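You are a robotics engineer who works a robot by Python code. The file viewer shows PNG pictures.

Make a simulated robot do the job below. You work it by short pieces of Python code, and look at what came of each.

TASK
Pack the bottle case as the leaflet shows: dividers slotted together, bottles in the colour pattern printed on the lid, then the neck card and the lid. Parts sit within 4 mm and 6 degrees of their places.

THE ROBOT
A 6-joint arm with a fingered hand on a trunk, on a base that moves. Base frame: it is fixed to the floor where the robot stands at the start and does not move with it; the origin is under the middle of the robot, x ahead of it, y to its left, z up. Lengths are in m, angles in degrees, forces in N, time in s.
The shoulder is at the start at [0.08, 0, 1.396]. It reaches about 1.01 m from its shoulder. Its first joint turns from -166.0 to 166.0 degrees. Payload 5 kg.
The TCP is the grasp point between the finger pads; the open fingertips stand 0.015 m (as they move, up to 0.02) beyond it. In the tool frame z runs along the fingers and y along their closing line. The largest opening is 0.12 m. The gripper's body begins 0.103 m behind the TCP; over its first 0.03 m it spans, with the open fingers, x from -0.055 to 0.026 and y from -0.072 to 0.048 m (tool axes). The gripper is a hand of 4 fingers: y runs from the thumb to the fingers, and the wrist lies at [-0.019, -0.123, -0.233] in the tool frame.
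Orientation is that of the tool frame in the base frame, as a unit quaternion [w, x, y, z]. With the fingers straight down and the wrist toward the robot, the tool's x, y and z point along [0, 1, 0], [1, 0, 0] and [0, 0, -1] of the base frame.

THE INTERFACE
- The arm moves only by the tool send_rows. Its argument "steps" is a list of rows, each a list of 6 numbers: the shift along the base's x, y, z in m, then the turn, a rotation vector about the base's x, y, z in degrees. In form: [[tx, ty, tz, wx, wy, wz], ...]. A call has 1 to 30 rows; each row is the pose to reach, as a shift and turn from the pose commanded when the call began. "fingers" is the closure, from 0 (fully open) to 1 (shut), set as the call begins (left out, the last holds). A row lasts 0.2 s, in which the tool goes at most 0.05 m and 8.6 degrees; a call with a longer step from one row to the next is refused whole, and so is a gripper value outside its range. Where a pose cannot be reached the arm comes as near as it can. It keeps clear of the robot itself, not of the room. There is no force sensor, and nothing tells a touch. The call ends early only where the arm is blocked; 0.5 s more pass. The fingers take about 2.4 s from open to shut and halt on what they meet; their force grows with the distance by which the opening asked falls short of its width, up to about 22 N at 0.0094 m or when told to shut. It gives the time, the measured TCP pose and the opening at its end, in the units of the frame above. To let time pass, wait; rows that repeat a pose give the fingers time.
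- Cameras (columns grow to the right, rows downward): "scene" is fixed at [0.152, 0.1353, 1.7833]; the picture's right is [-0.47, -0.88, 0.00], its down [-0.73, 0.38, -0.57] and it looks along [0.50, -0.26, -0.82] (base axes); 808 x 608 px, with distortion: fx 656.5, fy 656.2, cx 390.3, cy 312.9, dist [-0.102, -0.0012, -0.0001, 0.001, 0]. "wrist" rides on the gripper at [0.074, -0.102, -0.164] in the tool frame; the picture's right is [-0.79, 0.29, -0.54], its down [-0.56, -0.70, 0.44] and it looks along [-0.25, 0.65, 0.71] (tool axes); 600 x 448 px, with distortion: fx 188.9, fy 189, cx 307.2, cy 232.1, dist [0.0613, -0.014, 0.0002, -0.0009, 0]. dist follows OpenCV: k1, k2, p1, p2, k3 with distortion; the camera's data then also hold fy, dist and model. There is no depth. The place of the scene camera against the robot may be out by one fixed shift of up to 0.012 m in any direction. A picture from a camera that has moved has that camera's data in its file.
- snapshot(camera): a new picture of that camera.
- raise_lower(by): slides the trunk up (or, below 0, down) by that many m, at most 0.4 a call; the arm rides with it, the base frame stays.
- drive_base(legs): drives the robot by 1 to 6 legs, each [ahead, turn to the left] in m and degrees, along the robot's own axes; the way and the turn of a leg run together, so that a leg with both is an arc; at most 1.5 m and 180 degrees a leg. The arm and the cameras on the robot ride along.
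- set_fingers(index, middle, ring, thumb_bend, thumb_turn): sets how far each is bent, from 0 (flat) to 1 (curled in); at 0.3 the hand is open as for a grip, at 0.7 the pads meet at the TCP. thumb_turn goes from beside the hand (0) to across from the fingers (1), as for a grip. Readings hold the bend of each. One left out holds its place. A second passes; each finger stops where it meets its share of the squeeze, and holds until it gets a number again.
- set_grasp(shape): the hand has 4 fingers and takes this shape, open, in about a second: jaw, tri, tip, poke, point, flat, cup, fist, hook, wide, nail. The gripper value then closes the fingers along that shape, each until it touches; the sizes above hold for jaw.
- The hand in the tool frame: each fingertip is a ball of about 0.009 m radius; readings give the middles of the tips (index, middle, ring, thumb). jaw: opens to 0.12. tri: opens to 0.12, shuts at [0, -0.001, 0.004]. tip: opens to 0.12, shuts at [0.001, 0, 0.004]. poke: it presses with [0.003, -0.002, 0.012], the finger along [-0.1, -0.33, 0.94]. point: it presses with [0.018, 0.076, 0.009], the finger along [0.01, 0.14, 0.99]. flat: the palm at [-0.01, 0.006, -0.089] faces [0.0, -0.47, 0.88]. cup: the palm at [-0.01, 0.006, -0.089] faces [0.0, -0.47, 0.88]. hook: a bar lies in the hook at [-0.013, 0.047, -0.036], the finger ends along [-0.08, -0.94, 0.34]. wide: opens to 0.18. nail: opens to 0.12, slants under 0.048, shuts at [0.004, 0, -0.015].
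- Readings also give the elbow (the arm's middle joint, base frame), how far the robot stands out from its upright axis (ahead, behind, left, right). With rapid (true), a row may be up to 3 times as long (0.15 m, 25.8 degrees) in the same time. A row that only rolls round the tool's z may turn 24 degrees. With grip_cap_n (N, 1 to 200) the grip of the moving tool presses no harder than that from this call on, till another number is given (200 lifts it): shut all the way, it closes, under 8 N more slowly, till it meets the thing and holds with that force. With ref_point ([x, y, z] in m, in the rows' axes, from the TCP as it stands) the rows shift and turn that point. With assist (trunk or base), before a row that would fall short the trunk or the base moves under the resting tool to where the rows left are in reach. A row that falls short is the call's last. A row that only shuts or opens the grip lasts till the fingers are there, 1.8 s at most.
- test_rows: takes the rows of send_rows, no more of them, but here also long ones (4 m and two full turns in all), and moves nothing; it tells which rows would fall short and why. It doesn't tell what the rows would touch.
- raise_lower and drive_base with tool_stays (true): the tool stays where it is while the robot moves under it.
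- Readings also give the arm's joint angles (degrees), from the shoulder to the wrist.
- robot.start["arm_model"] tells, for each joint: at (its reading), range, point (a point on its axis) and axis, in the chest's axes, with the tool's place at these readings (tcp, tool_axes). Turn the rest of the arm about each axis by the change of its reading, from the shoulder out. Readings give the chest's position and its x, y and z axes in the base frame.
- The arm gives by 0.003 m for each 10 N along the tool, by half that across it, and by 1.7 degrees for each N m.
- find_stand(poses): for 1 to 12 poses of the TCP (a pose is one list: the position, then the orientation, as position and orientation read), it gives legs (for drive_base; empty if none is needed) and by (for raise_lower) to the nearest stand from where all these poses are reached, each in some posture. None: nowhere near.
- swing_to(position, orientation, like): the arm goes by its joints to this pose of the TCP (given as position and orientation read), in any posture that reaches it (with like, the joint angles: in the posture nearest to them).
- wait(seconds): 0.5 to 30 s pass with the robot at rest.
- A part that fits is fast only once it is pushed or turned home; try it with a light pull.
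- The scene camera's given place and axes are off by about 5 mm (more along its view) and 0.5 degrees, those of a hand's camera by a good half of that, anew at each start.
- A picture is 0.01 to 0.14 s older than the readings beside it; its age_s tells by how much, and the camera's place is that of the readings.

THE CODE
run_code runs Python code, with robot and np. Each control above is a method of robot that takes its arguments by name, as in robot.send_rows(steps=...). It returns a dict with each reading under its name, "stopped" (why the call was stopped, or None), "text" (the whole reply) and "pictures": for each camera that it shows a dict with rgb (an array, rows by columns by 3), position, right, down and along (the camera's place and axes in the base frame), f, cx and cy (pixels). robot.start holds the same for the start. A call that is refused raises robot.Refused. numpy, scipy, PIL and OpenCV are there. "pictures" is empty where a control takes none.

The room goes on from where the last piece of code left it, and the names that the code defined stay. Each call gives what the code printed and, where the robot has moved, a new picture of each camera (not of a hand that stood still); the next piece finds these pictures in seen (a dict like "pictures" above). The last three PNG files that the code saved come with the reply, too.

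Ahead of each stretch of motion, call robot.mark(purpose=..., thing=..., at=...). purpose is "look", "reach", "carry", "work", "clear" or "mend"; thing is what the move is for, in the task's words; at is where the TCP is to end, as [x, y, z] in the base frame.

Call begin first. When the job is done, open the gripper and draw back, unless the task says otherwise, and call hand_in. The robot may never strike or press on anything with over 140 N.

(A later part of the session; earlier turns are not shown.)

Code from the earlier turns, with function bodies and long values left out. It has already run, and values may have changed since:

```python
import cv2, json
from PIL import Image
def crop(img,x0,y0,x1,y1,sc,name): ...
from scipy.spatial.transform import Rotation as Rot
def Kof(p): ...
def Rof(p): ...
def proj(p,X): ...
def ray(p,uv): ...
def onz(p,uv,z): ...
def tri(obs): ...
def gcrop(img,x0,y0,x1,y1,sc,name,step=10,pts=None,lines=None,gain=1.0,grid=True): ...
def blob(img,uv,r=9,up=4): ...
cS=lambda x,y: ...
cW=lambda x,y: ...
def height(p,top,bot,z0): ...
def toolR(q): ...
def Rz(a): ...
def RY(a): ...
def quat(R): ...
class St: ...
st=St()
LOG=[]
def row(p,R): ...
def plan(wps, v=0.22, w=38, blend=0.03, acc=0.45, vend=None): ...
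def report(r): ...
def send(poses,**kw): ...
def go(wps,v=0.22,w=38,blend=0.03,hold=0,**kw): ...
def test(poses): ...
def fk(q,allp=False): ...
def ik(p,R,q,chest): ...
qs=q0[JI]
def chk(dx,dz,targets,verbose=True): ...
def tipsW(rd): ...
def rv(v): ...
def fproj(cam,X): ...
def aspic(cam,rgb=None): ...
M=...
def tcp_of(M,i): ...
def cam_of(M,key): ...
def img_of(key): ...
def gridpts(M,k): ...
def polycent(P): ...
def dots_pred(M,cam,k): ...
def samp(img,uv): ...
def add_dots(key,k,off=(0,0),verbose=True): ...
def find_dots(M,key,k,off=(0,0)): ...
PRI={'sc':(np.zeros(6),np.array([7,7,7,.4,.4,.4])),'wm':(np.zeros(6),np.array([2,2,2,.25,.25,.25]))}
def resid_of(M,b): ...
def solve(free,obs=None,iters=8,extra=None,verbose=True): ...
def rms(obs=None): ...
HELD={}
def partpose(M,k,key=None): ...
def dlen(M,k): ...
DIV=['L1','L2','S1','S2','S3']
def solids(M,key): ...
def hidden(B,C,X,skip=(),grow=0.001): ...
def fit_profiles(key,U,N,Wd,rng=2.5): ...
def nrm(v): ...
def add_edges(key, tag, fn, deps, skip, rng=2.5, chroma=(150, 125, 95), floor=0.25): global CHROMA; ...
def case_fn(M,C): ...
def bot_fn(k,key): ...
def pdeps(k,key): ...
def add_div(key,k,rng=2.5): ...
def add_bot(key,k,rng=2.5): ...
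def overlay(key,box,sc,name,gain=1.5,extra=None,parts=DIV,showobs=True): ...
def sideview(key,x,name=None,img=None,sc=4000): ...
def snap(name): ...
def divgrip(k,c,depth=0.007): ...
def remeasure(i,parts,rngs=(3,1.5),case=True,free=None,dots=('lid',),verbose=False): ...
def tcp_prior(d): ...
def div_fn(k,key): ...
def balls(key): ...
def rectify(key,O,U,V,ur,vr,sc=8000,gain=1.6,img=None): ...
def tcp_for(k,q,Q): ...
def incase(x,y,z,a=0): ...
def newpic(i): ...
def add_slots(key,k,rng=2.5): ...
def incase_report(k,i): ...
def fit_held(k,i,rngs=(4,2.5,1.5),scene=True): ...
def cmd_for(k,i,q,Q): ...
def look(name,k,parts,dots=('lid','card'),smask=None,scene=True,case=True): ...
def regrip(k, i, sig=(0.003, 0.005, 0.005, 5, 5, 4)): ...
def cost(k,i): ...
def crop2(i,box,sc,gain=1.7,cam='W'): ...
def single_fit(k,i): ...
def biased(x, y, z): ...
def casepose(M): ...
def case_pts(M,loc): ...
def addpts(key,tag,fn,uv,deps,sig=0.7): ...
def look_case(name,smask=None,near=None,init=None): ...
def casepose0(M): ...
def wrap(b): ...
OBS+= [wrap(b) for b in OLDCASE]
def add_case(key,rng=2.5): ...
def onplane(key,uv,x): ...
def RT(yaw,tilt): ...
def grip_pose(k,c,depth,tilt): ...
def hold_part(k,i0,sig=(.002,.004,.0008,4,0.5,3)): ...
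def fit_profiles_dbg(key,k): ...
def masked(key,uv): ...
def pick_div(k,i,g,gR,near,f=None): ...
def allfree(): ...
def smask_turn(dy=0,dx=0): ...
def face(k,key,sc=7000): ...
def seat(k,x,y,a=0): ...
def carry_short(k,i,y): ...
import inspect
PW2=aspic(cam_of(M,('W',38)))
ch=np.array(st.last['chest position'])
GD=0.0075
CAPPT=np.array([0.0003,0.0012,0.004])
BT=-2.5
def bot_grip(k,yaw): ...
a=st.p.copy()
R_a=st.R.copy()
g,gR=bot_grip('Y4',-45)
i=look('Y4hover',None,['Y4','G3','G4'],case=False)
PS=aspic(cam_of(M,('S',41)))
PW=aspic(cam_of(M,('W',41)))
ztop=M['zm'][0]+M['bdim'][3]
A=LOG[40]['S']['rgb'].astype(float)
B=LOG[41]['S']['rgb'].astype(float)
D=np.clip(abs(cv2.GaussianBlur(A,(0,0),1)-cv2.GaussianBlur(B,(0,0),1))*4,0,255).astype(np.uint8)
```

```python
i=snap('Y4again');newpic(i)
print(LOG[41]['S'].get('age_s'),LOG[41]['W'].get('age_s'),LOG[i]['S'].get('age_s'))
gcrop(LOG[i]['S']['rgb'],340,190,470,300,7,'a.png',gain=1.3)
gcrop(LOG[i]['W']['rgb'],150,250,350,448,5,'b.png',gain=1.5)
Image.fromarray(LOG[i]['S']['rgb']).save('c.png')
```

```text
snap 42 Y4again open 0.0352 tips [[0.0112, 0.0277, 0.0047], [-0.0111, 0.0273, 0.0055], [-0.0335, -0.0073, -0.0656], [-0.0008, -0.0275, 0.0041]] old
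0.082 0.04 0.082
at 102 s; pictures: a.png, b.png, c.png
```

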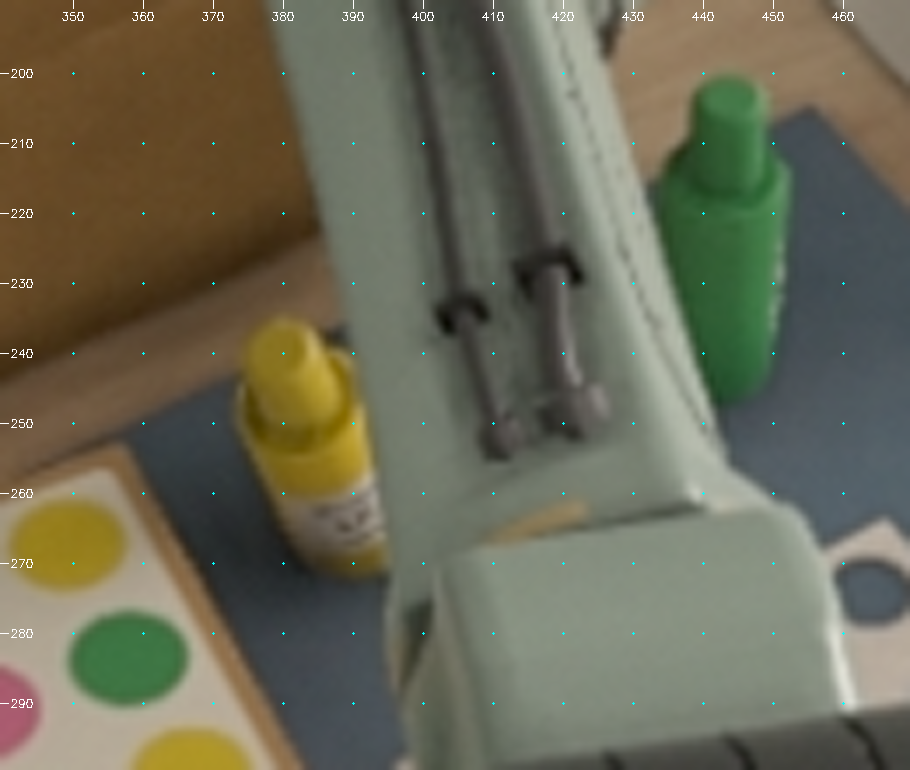

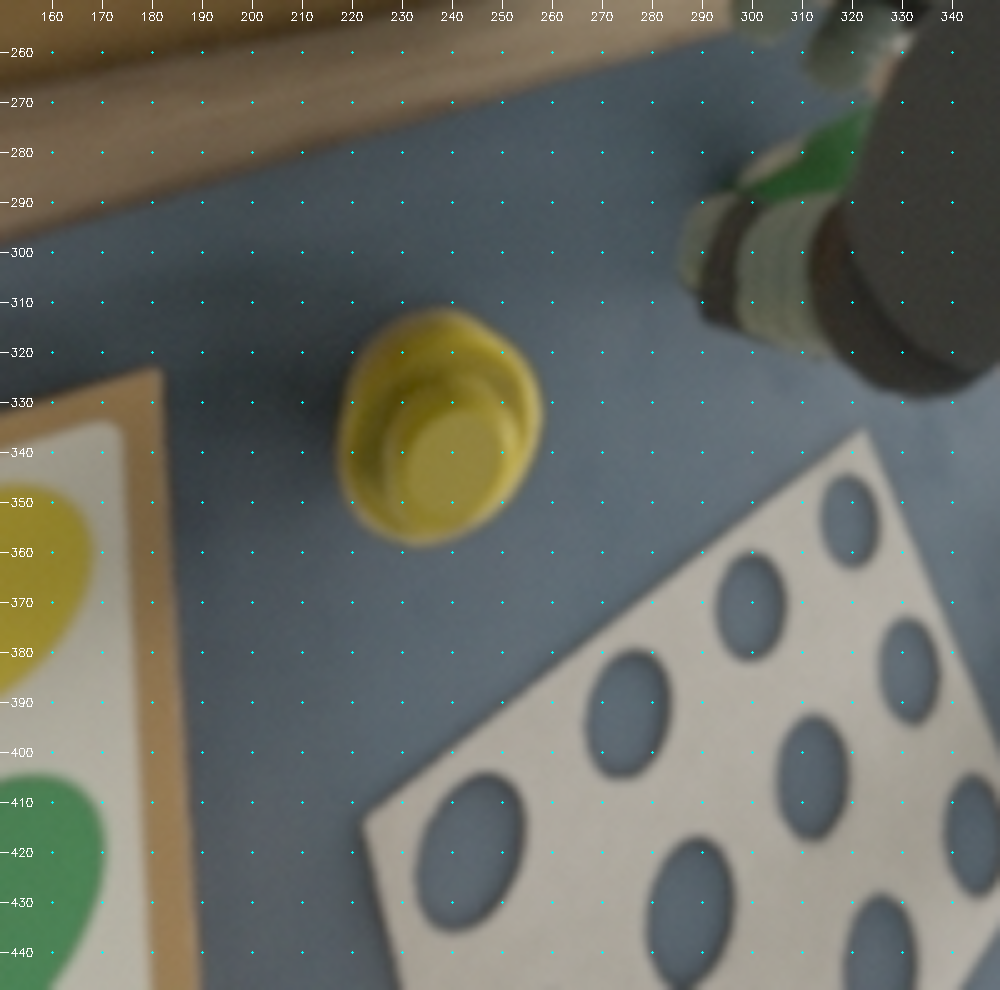

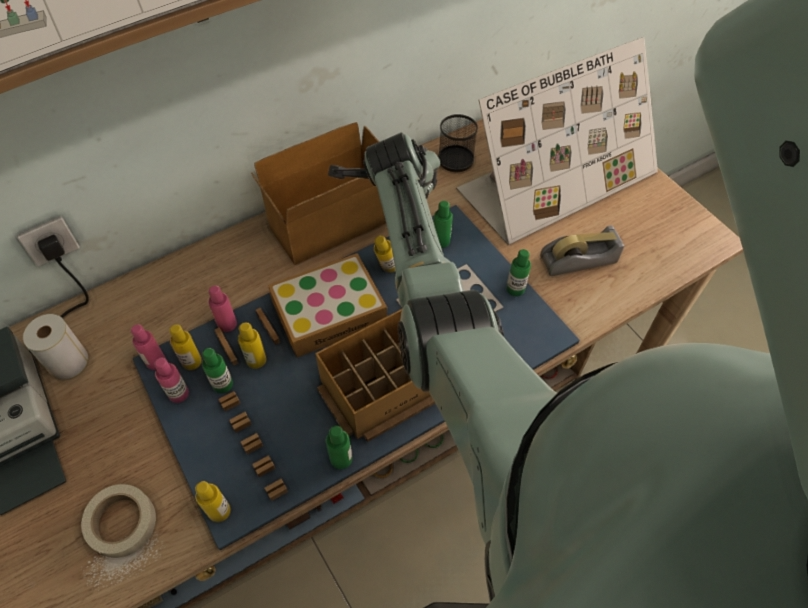

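```python
print(abs(LOG[41]['S']['rgb'].astype(int)-LOG[42]['S']['rgb']).mean())
r=robot.wait(seconds=1.5);report(r)
i=snap('Y4again2');newpic(i)
gcrop(LOG[i]['S']['rgb'],340,190,470,300,7,'a.png',gain=1.3)
gcrop(LOG[i]['W']['rgb'],150,250,350,448,5,'b.png',gain=1.5)
Image.fromarray(LOG[i]['S']['rgb']).save('c.png')
```

```text
0.8004379179694285
t 104.0 stop None pos [ 0.8919 -0.2796  0.9072] err mm [-0.8 -0.6  0.2] rot err [ 0.09 -0.17 -0.07] open 0.0352 chest [0.0843, -0.0002, 1.4464]
snap 43 Y4again2 open 0.0352 tips [[0.0112, 0.0277, 0.0047], [-0.0111, 0.0273, 0.0055], [-0.0335, -0.0073, -0.0656], [-0.0008, -0.0275, 0.0041]] old
at 104 s; pictures: scene, wrist, a.png, b.png, c.png
```

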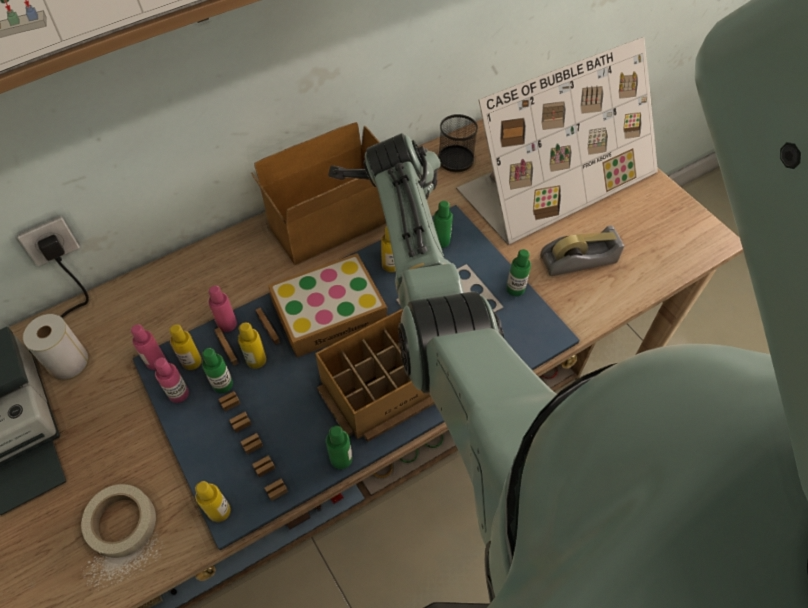

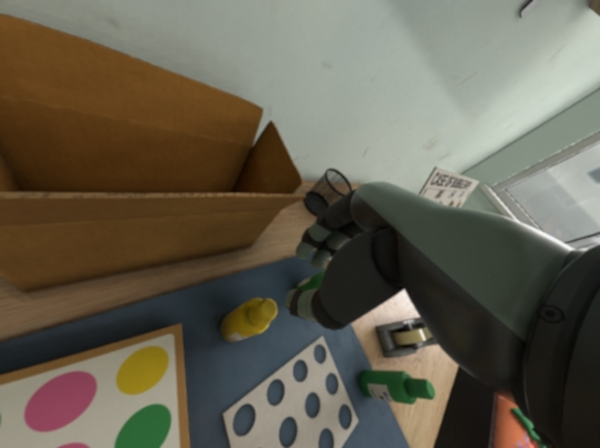

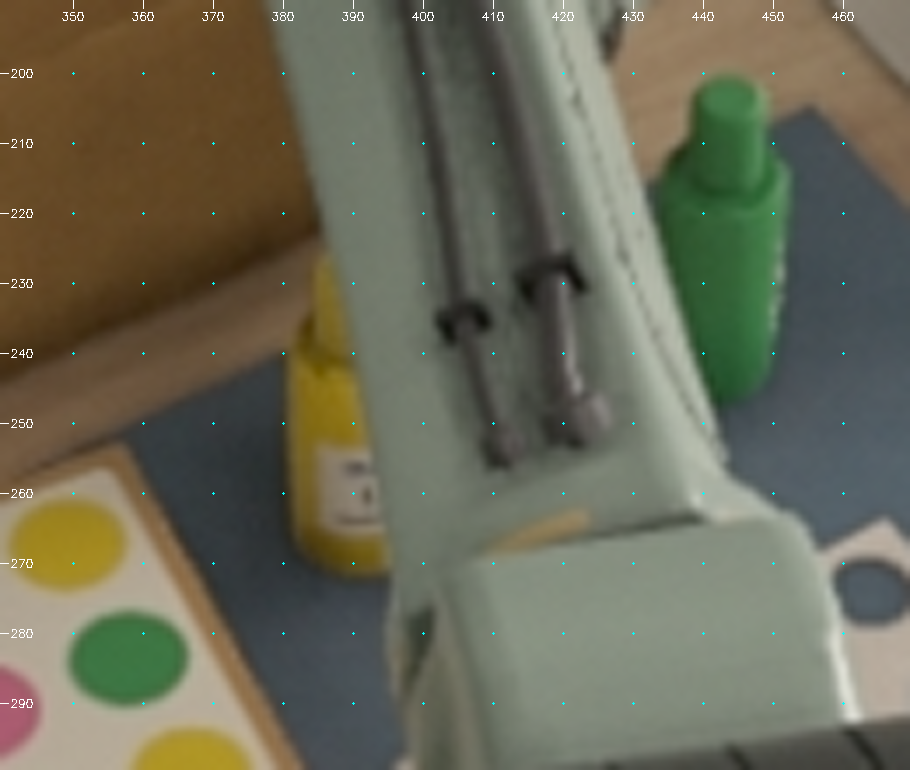

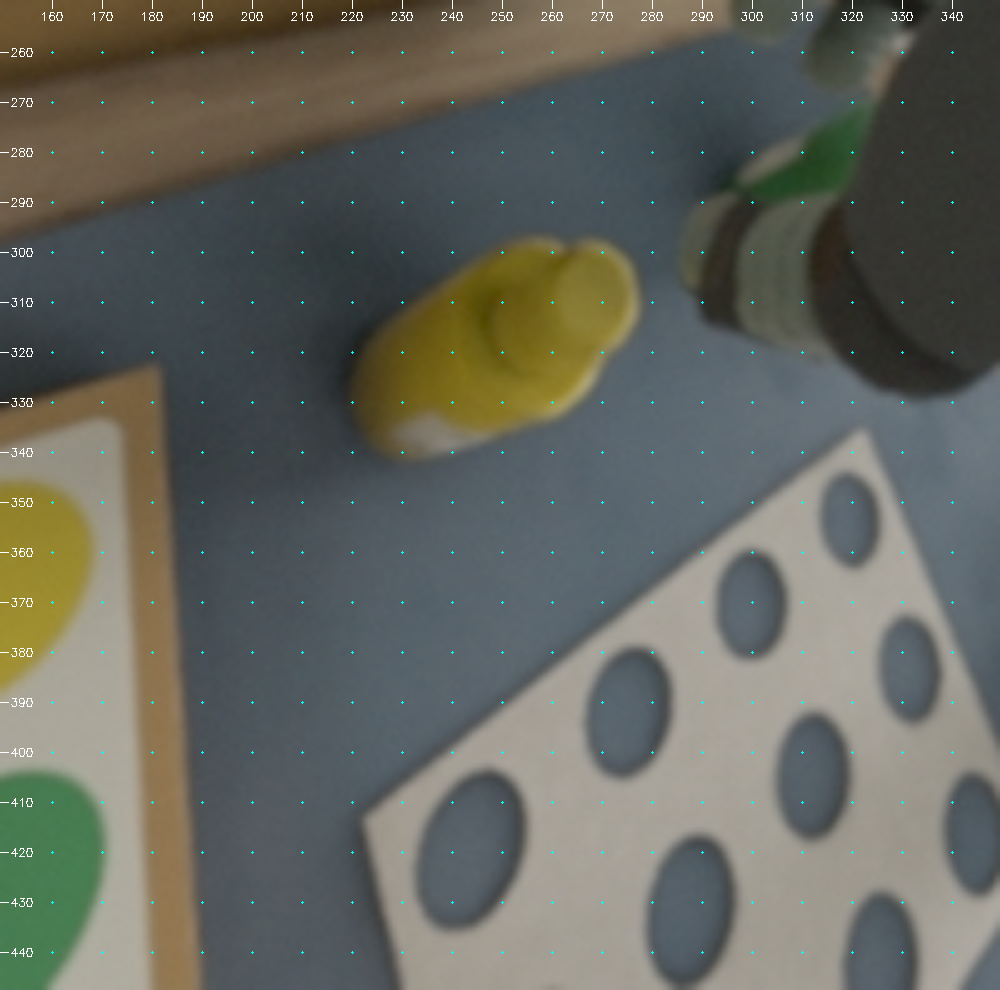

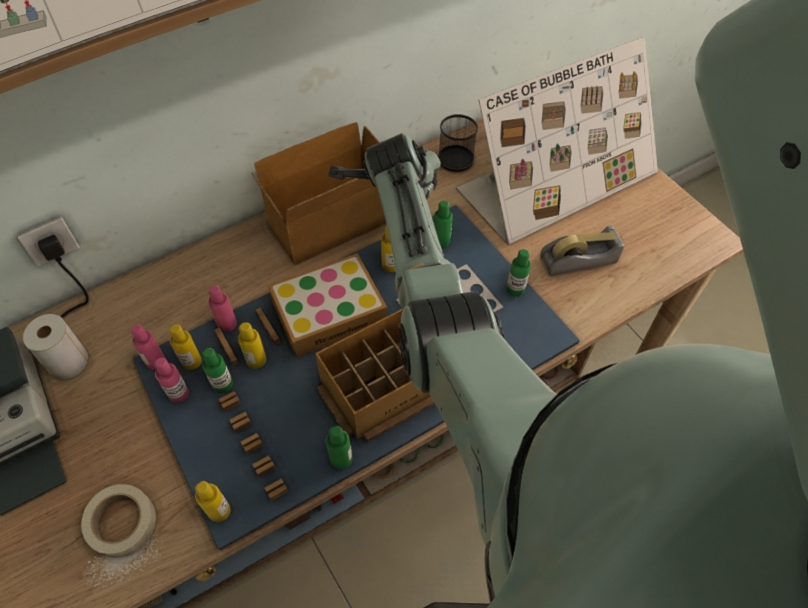

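```python
OBS[:]=[b for b in OBS if b['tag']!='Y4']
key=('W',i)
for kk in ('lid','card'): add_dots(key,kk,verbose=False)
add_bot(key,'G4',2.5);solve([('t',i)],iters=3,verbose=False)
PW=aspic(cam_of(M,key));X=onz(PW,[(267.8,307.5)],ztop)[0];print(X,PRI.get('Y4'))
M['Y4']=np.array([X[0],X[1],0,0,0,0.]);PRI['Y4']=(M['Y4'].copy(),np.array([.01,.01,.01,.0002,5,5]))
for rng in (4,2.5,1.5):
    add_bot(key,'Y4',rng);solve(['Y4'],iters=4,verbose=rng==1.5)
overlay(key,(180,260,330,390),7,'a.png',parts=['Y4'])
overlay(('S',i),(340,190,470,300),7,'b.png',parts=['Y4','G3'],showobs=False)
```

```text
[ 0.8753 -0.2407  0.8825] (array([ 0.8898, -0.2816]), array([0.02, 0.02]))
Y4 [ 0.8741 -0.2407  0.      0.      0.2863 -0.0416] +- [0.0004 0.0005 0.01   0.0002 0.4387 0.3688]
at 104 s; pictures: a.png, b.png
```

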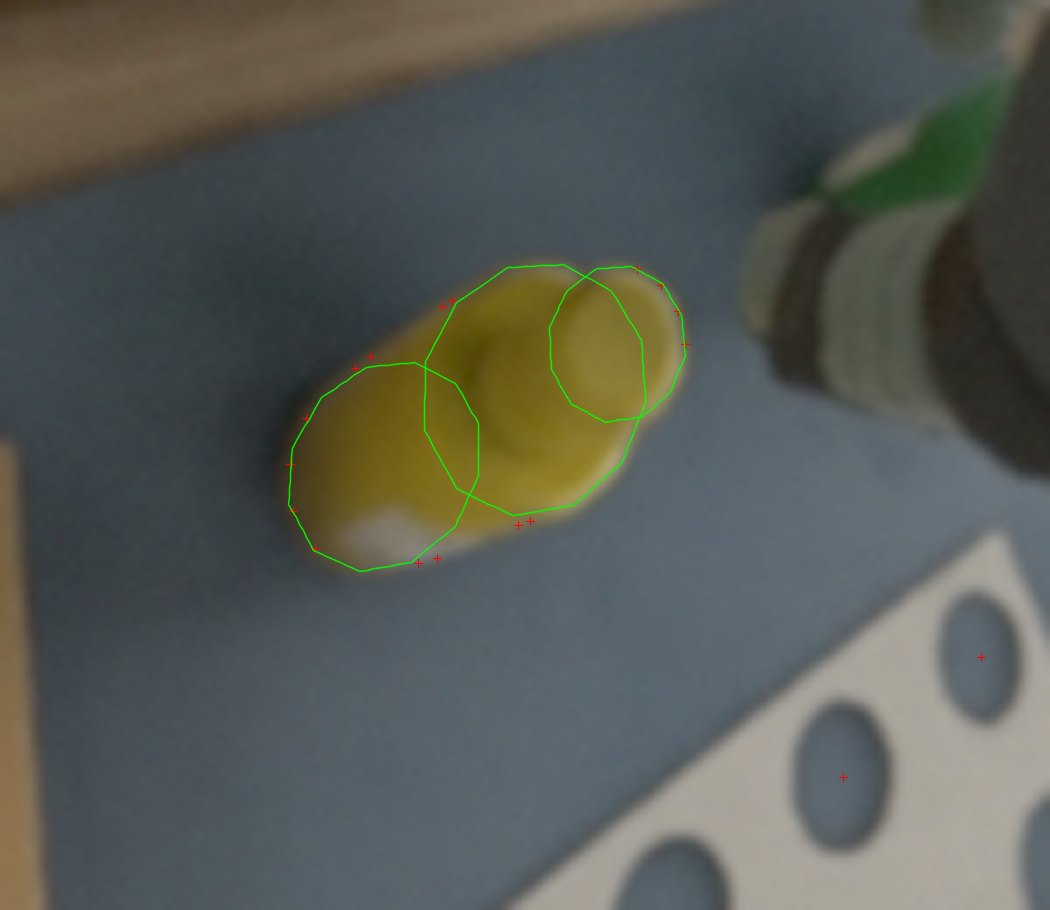

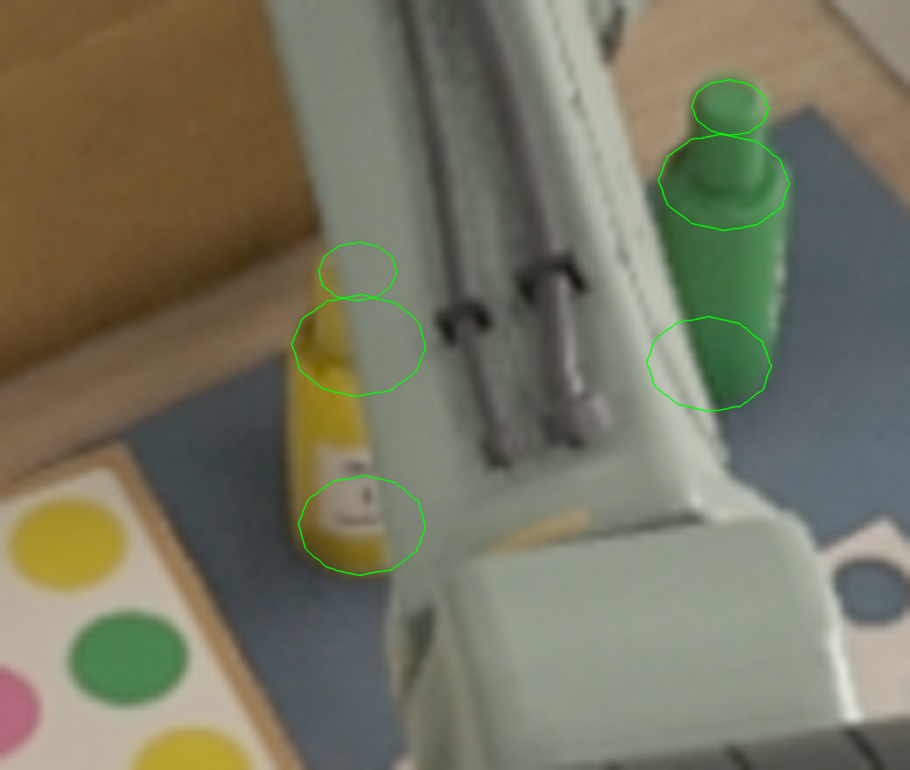

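```python
M['Y4']=np.array([0.8743,-0.2403]);PRI['Y4']=(M['Y4'].copy(),np.array([.001,.001]))
g,gR=bot_grip('Y4',-45)
p,R=tcp_of(M,i);off=st.p-p;print(off)
robot.mark(purpose="reach",thing="yellow bottle",at=list(g))
r=go([(g+off+[0,0,0.028],gR,0.12),(g+off*[1,1,.5]+[0.0005,0,0],gR,0.06)],blend=0.008)
i=snap('Y4pre');newpic(i)
overlay(('W',i),(200,190,380,370),6,'a.png',parts=['Y4'],extra=balls(('W',i)))
```

```text
[ 0.0007  0.0004 -0.0004]
t 105.5 stop None pos [ 0.8731 -0.2387  0.8775] err mm [-1.2  0.5 -1.3] rot err [ 0.09 -0.17 -0.07] open 0.0352 chest [0.0844, -0.0003, 1.4464]
snap 44 Y4pre open 0.0352 tips [[0.0112, 0.0277, 0.0047], [-0.0111, 0.0273, 0.0055], [-0.0335, -0.0073, -0.0656], [-0.0008, -0.0275, 0.0041]] old
at 106 s; pictures: scene, wrist, a.png
```

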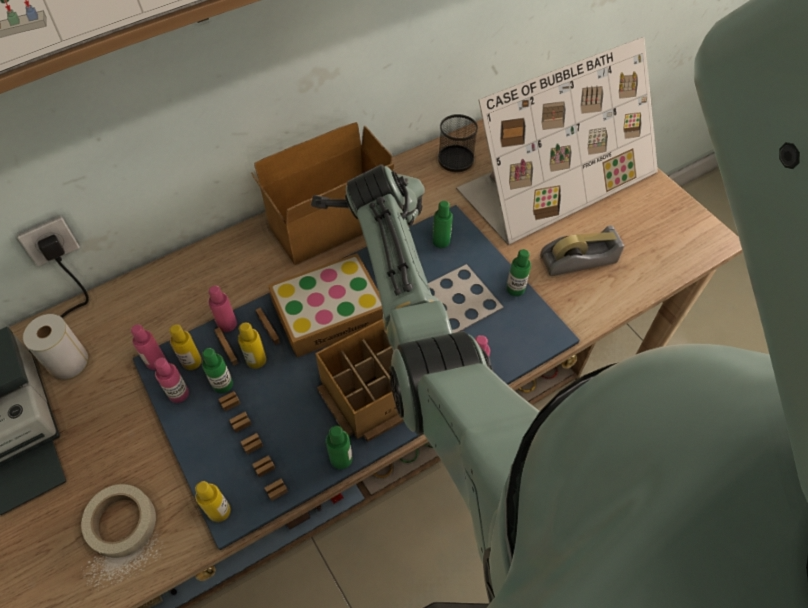

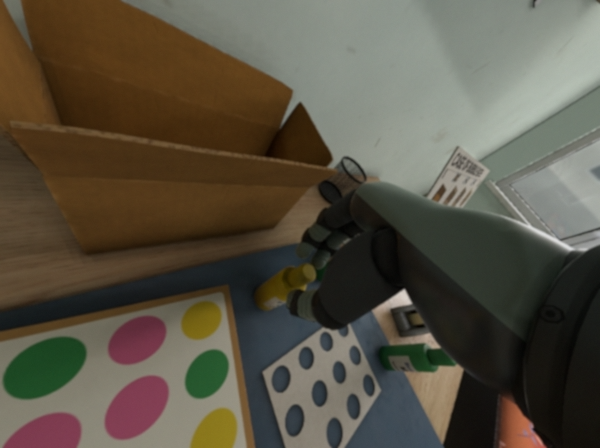

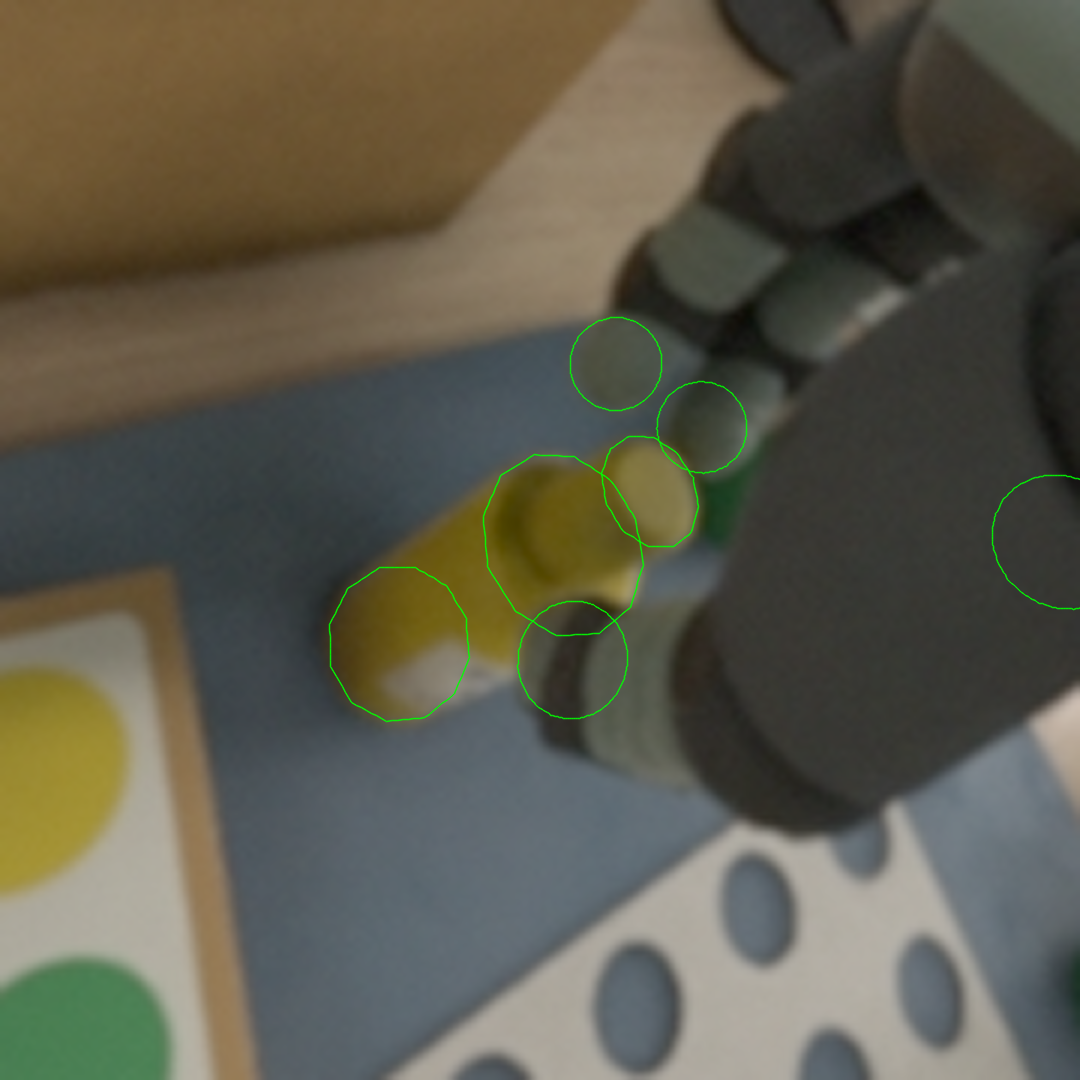

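```python
r=send([(st.p,st.R)],fingers=1.0)
i=look('Y4grip',None,['G4'],case=False)
p,R=tcp_of(M,i);print('cap in tool',(np.r_[M['Y4'],ztop-GD]-p)@R)
overlay(('W',i),(200,190,380,370),6,'a.png',parts=['Y4'],extra=balls(('W',i)))
```

```text
t 107.4 stop None pos [ 0.8731 -0.2387  0.8776] err mm [-1.2  0.5 -1.2] rot err [ 0.09 -0.17 -0.07] open 0.0127 chest [0.0844, -0.0002, 1.4464]
snap 45 Y4grip open 0.0127 tips [[0.0111, 0.0133, 0.004], [-0.0119, 0.0128, 0.0034], [-0.0333, -0.0079, -0.073], [0.0014, -0.0164, 0.0033]] old
actual-cmd mm [-0.7  0.2 -0.6] [ 0.06 -0.15 -0.03]
cap in tool [-0.0005  0.0013  0.0032]
at 107 s; pictures: scene, wrist, a.png
```

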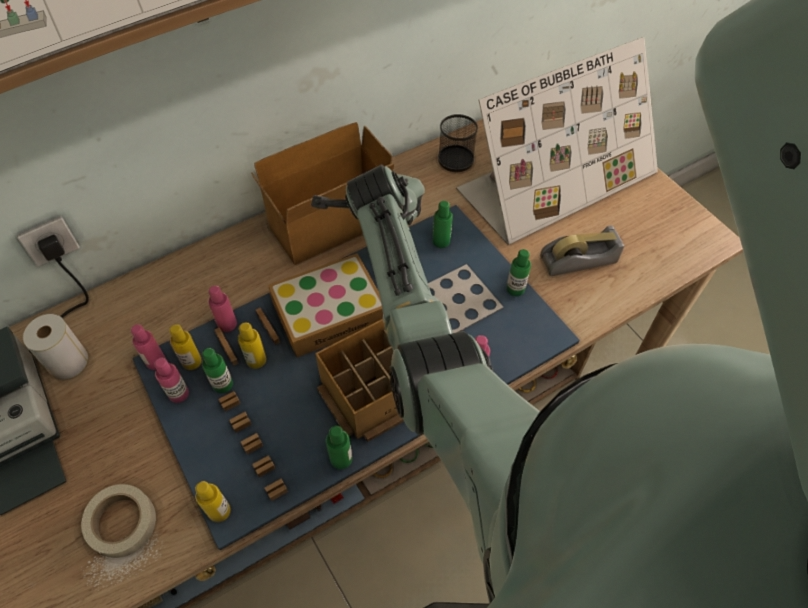

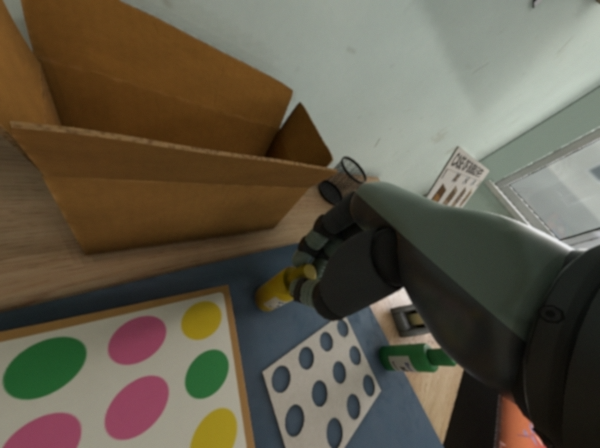

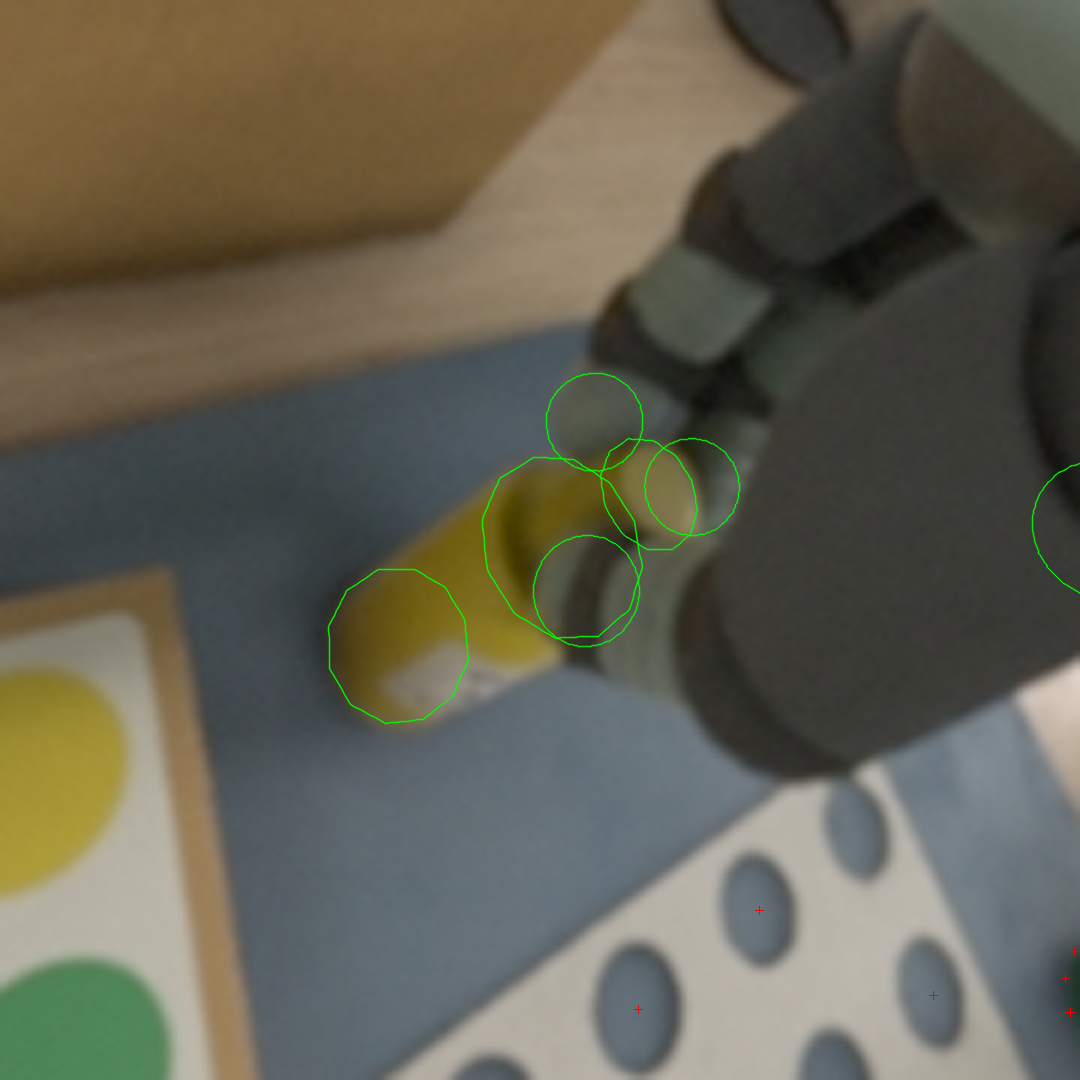

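```python
HANDCAP=np.array([[600,235],[520,212],[440,198],[385,178],[352,186],[318,215],[298,242],[290,258],[296,268],[296,278],[288,286],[290,296],[294,302],[314,310],[322,319],[338,321],[400,292],[440,360],[540,448],[600,448]])
def botfn2(k,key):
    def fn(M,C):
        p,R=partpose(M,k,key);rb,rc,hs,ht=M['bdim'];c=(C-p)@R;dd=np.hypot(c[0],c[1]);az=np.arctan2(c[1],c[0]);A=[];T=[]
        b=np.arccos(min(rb/dd,1))
        for sg in (1,-1):
            for z in (.006,.013,.020,.03,.04,.05,.058,.066): A.append([rb*np.cos(az+sg*b),rb*np.sin(az+sg*b),z]);T.append([0,0,1])
        for o in range(-60,61,15):
            a=az+np.radians(o);A.append([rb*np.cos(a),rb*np.sin(a),0.001]);T.append([-np.sin(a),np.cos(a),0])
        A=np.array(A)@R.T+p;return A,A,np.array(T,float)@R.T
    return fn
def hold_bot(k,i):
    hold_part(k,i,sig=(.01,.01,.01,4,4,0.05))
    p,R=tcp_of(M,i);z=((np.r_[M[k][:2],ztop-GD]-p)@R)[2]
    CAPZ[k]=z;OBS[:]=[b for b in OBS if b['tag']!=k]
CAPZ={}
def fit_bot(k,i,rngs=(5,3,1.5)):
    key=('W',i);OBS[:]=[b for b in OBS if not ('h'+k in b['deps'])]
    def pin(M,cam):
        h=M['h'+k];return (h[:3]+rv(h[3:6])@HELD[k][2]@[0,0,M['bdim'][3]-GD])[None,:]*1e3
    OBS.append(dict(key=key,tag=k+'pin',fn=pin,uv=np.array([[0.0,0.5,CAPZ[k]*1e3]]),n=None,sig=np.array([.8,.8,.5]),deps=['h'+k]))
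    for rng in rngs:
        add_edges(key,k,botfn2(k,key),pdeps(k,key),(k,),rng,floor=0.3)
        C=solve(['h'+k],iters=4,verbose=False)
    rms([b for b in OBS if b['key']==key and b['tag']==k])
    print('h',M['h'+k],'+-',C,'pin',pin(M,None).round(1));incase_report(k,i)
def bot_cmd(k,i,x,y,z,yaw=-41.4):
    # command that stands the held bottle upright with its bottom at (x,y,z) of the case frame
    h=M['h'+k];ax=rv(h[3:6])@HELD[k][2]@[0,0,1];R0=RT(yaw,BT);u=R0@ax
    c=np.cross(u,[0,0,1]);R=Rot.from_rotvec(c/max(np.linalg.norm(c),1e-12)*np.arcsin(np.linalg.norm(c))).as_matrix()@R0
    tp=incase(x,y,z)[0]-R@h[:3]
    if i is None: return tp,R
    p,Ra=tcp_of(M,i);d=LOG[i]
    return tp+(d['p']-p),R@Ra.T@d['R']
def cell(r,c): return (0.042*(1-r), 0.063-0.042*c-0.0006)   # r: 0 far..2 near; c: 0 left..3 right
def look_bot(name,k,near,dots=('lid','card'),case=True):
    i=snap(name);newpic(i);LOG[i]['hand']=HANDCAP;key=('W',i)
    for rng in (3,1.5):
        if case: add_case(key,rng)
        for kk in near: (add_div if kk in DIV else add_bot)(key,kk,rng)
        for kk in dots: add_dots(key,kk,verbose=False)
        solve([('t',i)],iters=3,verbose=False)
    p,R=tcp_of(M,i);print('actual-cmd mm',((p-st.p)*1e3).round(1),np.degrees(Rot.from_matrix(R@st.R.T).as_rotvec()).round(2))
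    fit_bot(k,i);return i
k='Y4';hold_bot(k,i)
cx,cy=cell(0,3)
tp,tR=bot_cmd(k,None,cx,cy,0.100)
robot.mark(purpose="carry",thing="yellow bottle",at=list(tp-[0,0,0.093]))
a=st.p.copy();R_a=st.R.copy()
r=go([(a+[0,0,0.03],R_a,0.12),(np.r_[a[:2]+[-0.015,0],tp[2]+0.012],R_a),(tp+[0,0,0.016],tR),(tp,tR,0.06)],blend=0.035)
j=look_bot('Y4over',k,['G3','G4'])
overlay(('W',j),(180,190,400,410),5,'a.png',parts=[k]+DIV)
```

```text
t 110.0 stop None pos [ 0.6917 -0.159   0.9776] err mm [ 0.3  0.3 -0.6] rot err [-0.04  0.03  0.18] open 0.0125 chest [0.0843, -0.0002, 1.4465]
snap 46 Y4over open 0.0125 tips [[0.0111, 0.0133, 0.004], [-0.0119, 0.0128, 0.0034], [-0.033, -0.0051, -0.0767], [-0.0003, -0.0161, 0.0032]] old
actual-cmd mm [-0.2  0.7 -0.3] [-0.03 -0.01  0.03]
('W', 46) Y4 16 mean 0.02 rms 0.36
h [-0.0012 -0.0044  0.102   0.1942 -0.3334 -0.    ] +- [0.0003 0.0003 0.0005 0.5264 0.4602 0.05  ] pin [[-0.3  0.3  3.2]]
Y4 in case frame: bottom centre mm [ 40.6 -62.4  99.7]
  top [ 41.3 -62.1 206.2]
Traceback (most recent call last):
  File "code89", line 52, in <module>
    overlay(('W',j),(180,190,400,410),5,'a.png',parts=[k]+DIV)
    ~~~~~~~^^^^^^^^^^^^^^^^^^^^^^^^^^^^^^^^^^^^^^^^^^^^^^^^^^^
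  File "code17", line 145, in overlay
    pts=np.concatenate([b['uv'] for b in OBS if b['key']==key]+[np.zeros((0,2))]) if showobs else None
        ~~~~~~~~~~~~~~^^^^^^^^^^^^^^^^^^^^^^^^^^^^^^^^^^^^^^^^^^^^^^^^^^^^^^^^^^^
ValueError: all the input array dimensions except for the concatenation axis must match exactly, but along dimension 1, the array at index 0 has size 2 and the array at index 4 has size 3
at 110 s; pictures: scene, wrist
```

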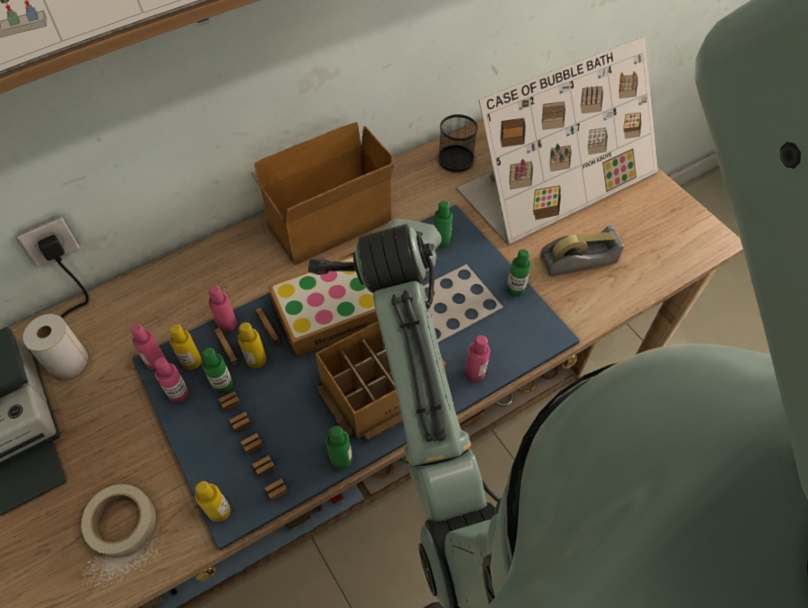

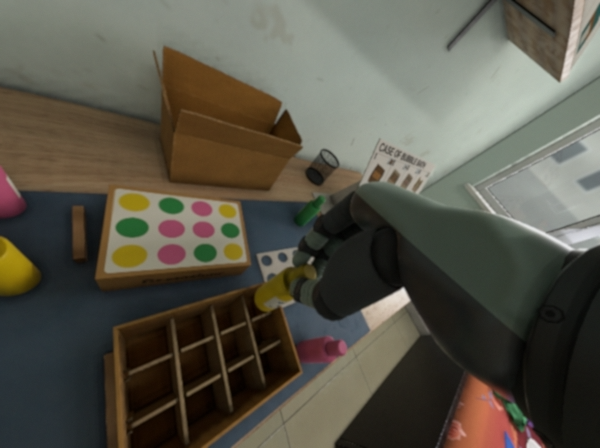

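```python
src=inspect.getsource(overlay).replace("if b['key']==key]","if b['key']==key and b['uv'].shape[1]==2]");exec(src)
key=('W',j)
for rng in (2.5,1.5):
    for kk in DIV: add_div(key,kk,rng)
    solve(DIV,iters=3,verbose=False)
for kk in DIV:
    q,Q=partpose(M,kk);p,R=casepose(M);L=dlen(M,kk);H=M['ddim'][2]
    print(kk,[(((q+Q@[0,s*L/2,H])-p)@R*1e3).round(1) for s in (1,-1)])
rms([b for b in OBS if b['key']==key and b['uv'].shape[1]==2])
overlay(key,(100,240,340,448),5,'a.png',parts=[k],gain=1.8)
O,Rc=incase(0,0,0.069)
Image.fromarray(rectify(key,O,-Rc[:,1],Rc[:,0],(-0.1,0.1),(-0.08,0.08),sc=6000,gain=1.9)).save('b.png')
```

```text
L1 [array([-21.5,  80.4,  70.1]), array([-21.6, -82.8,  70.1])]
L2 [array([20.7, 81.2, 70. ]), array([ 20.7, -82.1,  70.3])]
S1 [array([ 60.3, -43.1,  67.2]), array([-61. , -43. ,  66.8])]
S2 [array([60.6, -1. , 68.5]), array([-60.8,  -0.8,  68.2])]
S3 [array([60.5, 40.8, 71.2]), array([-60.8,  41.3,  70.9])]
('W', 46) case 31 mean 0.12 rms 0.43
('W', 46) G3 16 mean 0.48 rms 0.66
('W', 46) liddots 24 mean 0.02 rms 0.09
('W', 46) carddots 4 mean 0.09 rms 0.11
('W', 46) Y4 16 mean 0.02 rms 0.36
('W', 46) L1 16 mean 0.16 rms 0.21
('W', 46) S1 25 mean 0.08 rms 0.32
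('W', 46) S2 28 mean -0.01 rms 0.24
('W', 46) S3 15 mean -0.12 rms 0.21
at 110 s; pictures: a.png, b.png
```

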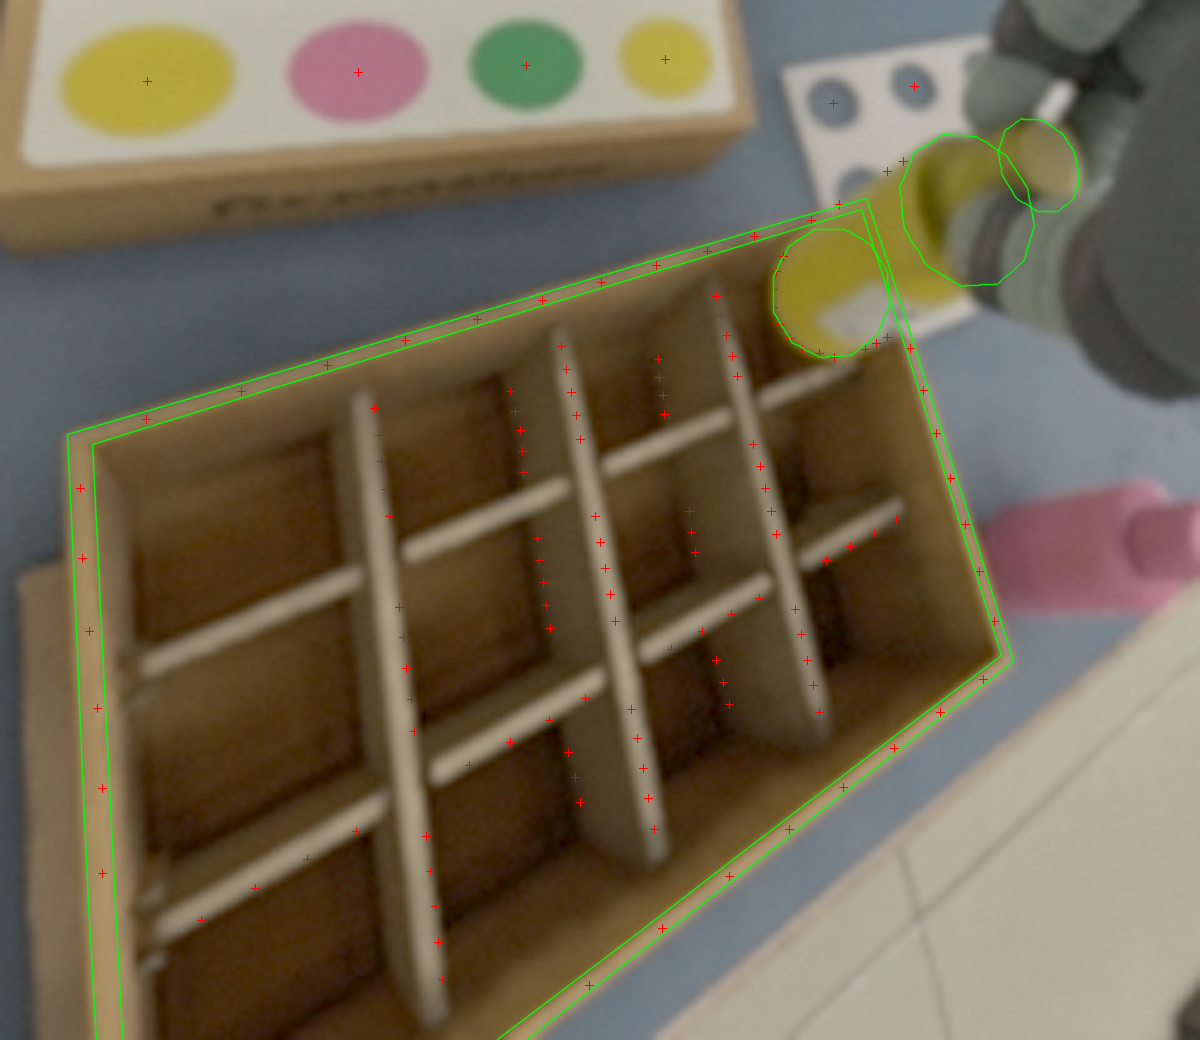

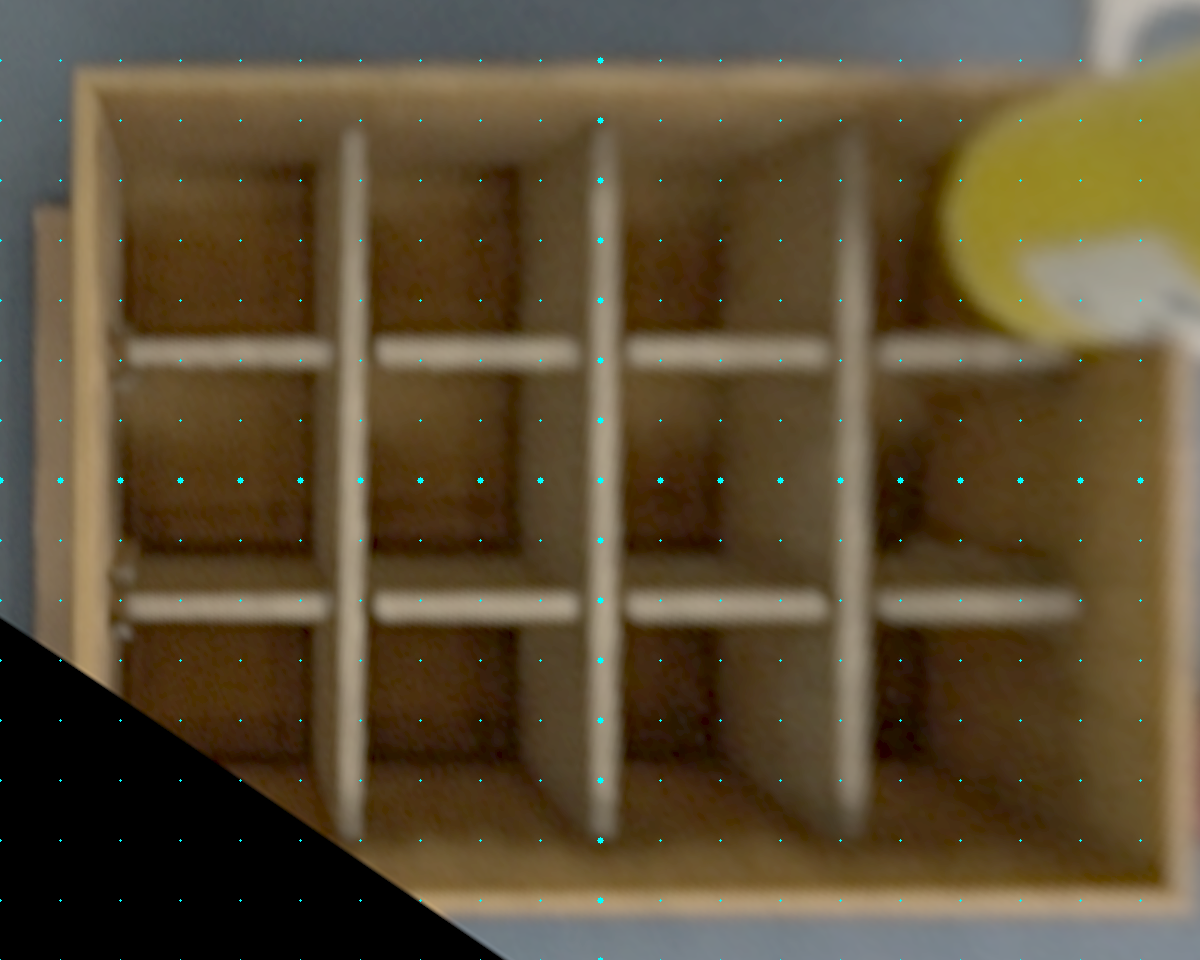

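```python
OBS[:]=[b for b in OBS if not (b['key']==key and b['tag'] in DIV)]
seat('L1',-0.0211,-0.0008);seat('L2',0.0211,-0.0008);seat('S1',0,-0.0425,-90);seat('S2',0,-0.0008,-90);seat('S3',0,0.0412,-90)
def cell(r,c): return (0.042*(1-r), (0.0626,0.0202,-0.0216,-0.0632)[c])
def insert(k,j,r_,c_,zrel=0.0075):
    cx,cy=cell(r_,c_)
    bx,by=-0.0005*np.sign(cx),-0.0005*np.sign(cy)*(c_ in (0,3))
    z0=((partpose(M,k,('W',j))[0]-casepose(M)[0]))[2]
    w=[]
    if z0>0.106: w.append(bot_cmd(k,j,cx+bx,cy+by,0.100)+(0.06,))
    w+=[bot_cmd(k,j,cx+bx,cy+by,0.092)+(0.04,),bot_cmd(k,j,cx+0.0003,cy-0.0002,0.075)+(0.05,),bot_cmd(k,j,cx+0.0004,cy-0.0002,0.060)+(0.03,)]
    r=go(w,blend=0.004)
    dz=r['position'][2]-st.p[2];print('load',round(dz*1e3,1))
    if dz>0.0015: return False
    r=go([bot_cmd(k,j,cx+0.0008,cy-0.0002,zrel)+(0.06,)])
    dz=r['position'][2]-st.p[2];print('load',round(dz*1e3,1))
    return dz<0.0015
ok=insert(k,j,0,3);print(ok)
i=snap('Y4in');newpic(i);LOG[i]['hand']=HANDCAP
for kk in ('lid','card'): add_dots(('W',i),kk,verbose=False)
solve([('t',i)],iters=3,verbose=False);incase_report(k,i)
overlay(('W',i),(180,190,400,410),5,'a.png',parts=[k],gain=1.8)
```

```text
t 111.5 stop None pos [ 0.6908 -0.1598  0.938 ] err mm [-1.8  0.6 -0.5] rot err [-0.04  0.33  0.1 ] open 0.0123 chest [0.0843, -0.0002, 1.4464]
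load -0.5
t 113.0 stop None pos [ 0.6921 -0.1598  0.8858] err mm [-0.9  0.6 -0.2] rot err [-0.04  0.33  0.1 ] open 0.0122 chest [0.0842, -0.0, 1.4465]
load -0.2
True
snap 47 Y4in open 0.0122 tips [[0.0111, 0.0133, 0.004], [-0.0113, 0.014, 0.0042], [-0.033, -0.0051, -0.0767], [-0.0003, -0.0161, 0.0032]] old
Y4 in case frame: bottom centre mm [ 41.8 -63.6   8.1]
  top [ 42.4 -63.6 114.6]
at 113 s; pictures: scene, wrist, a.png
```

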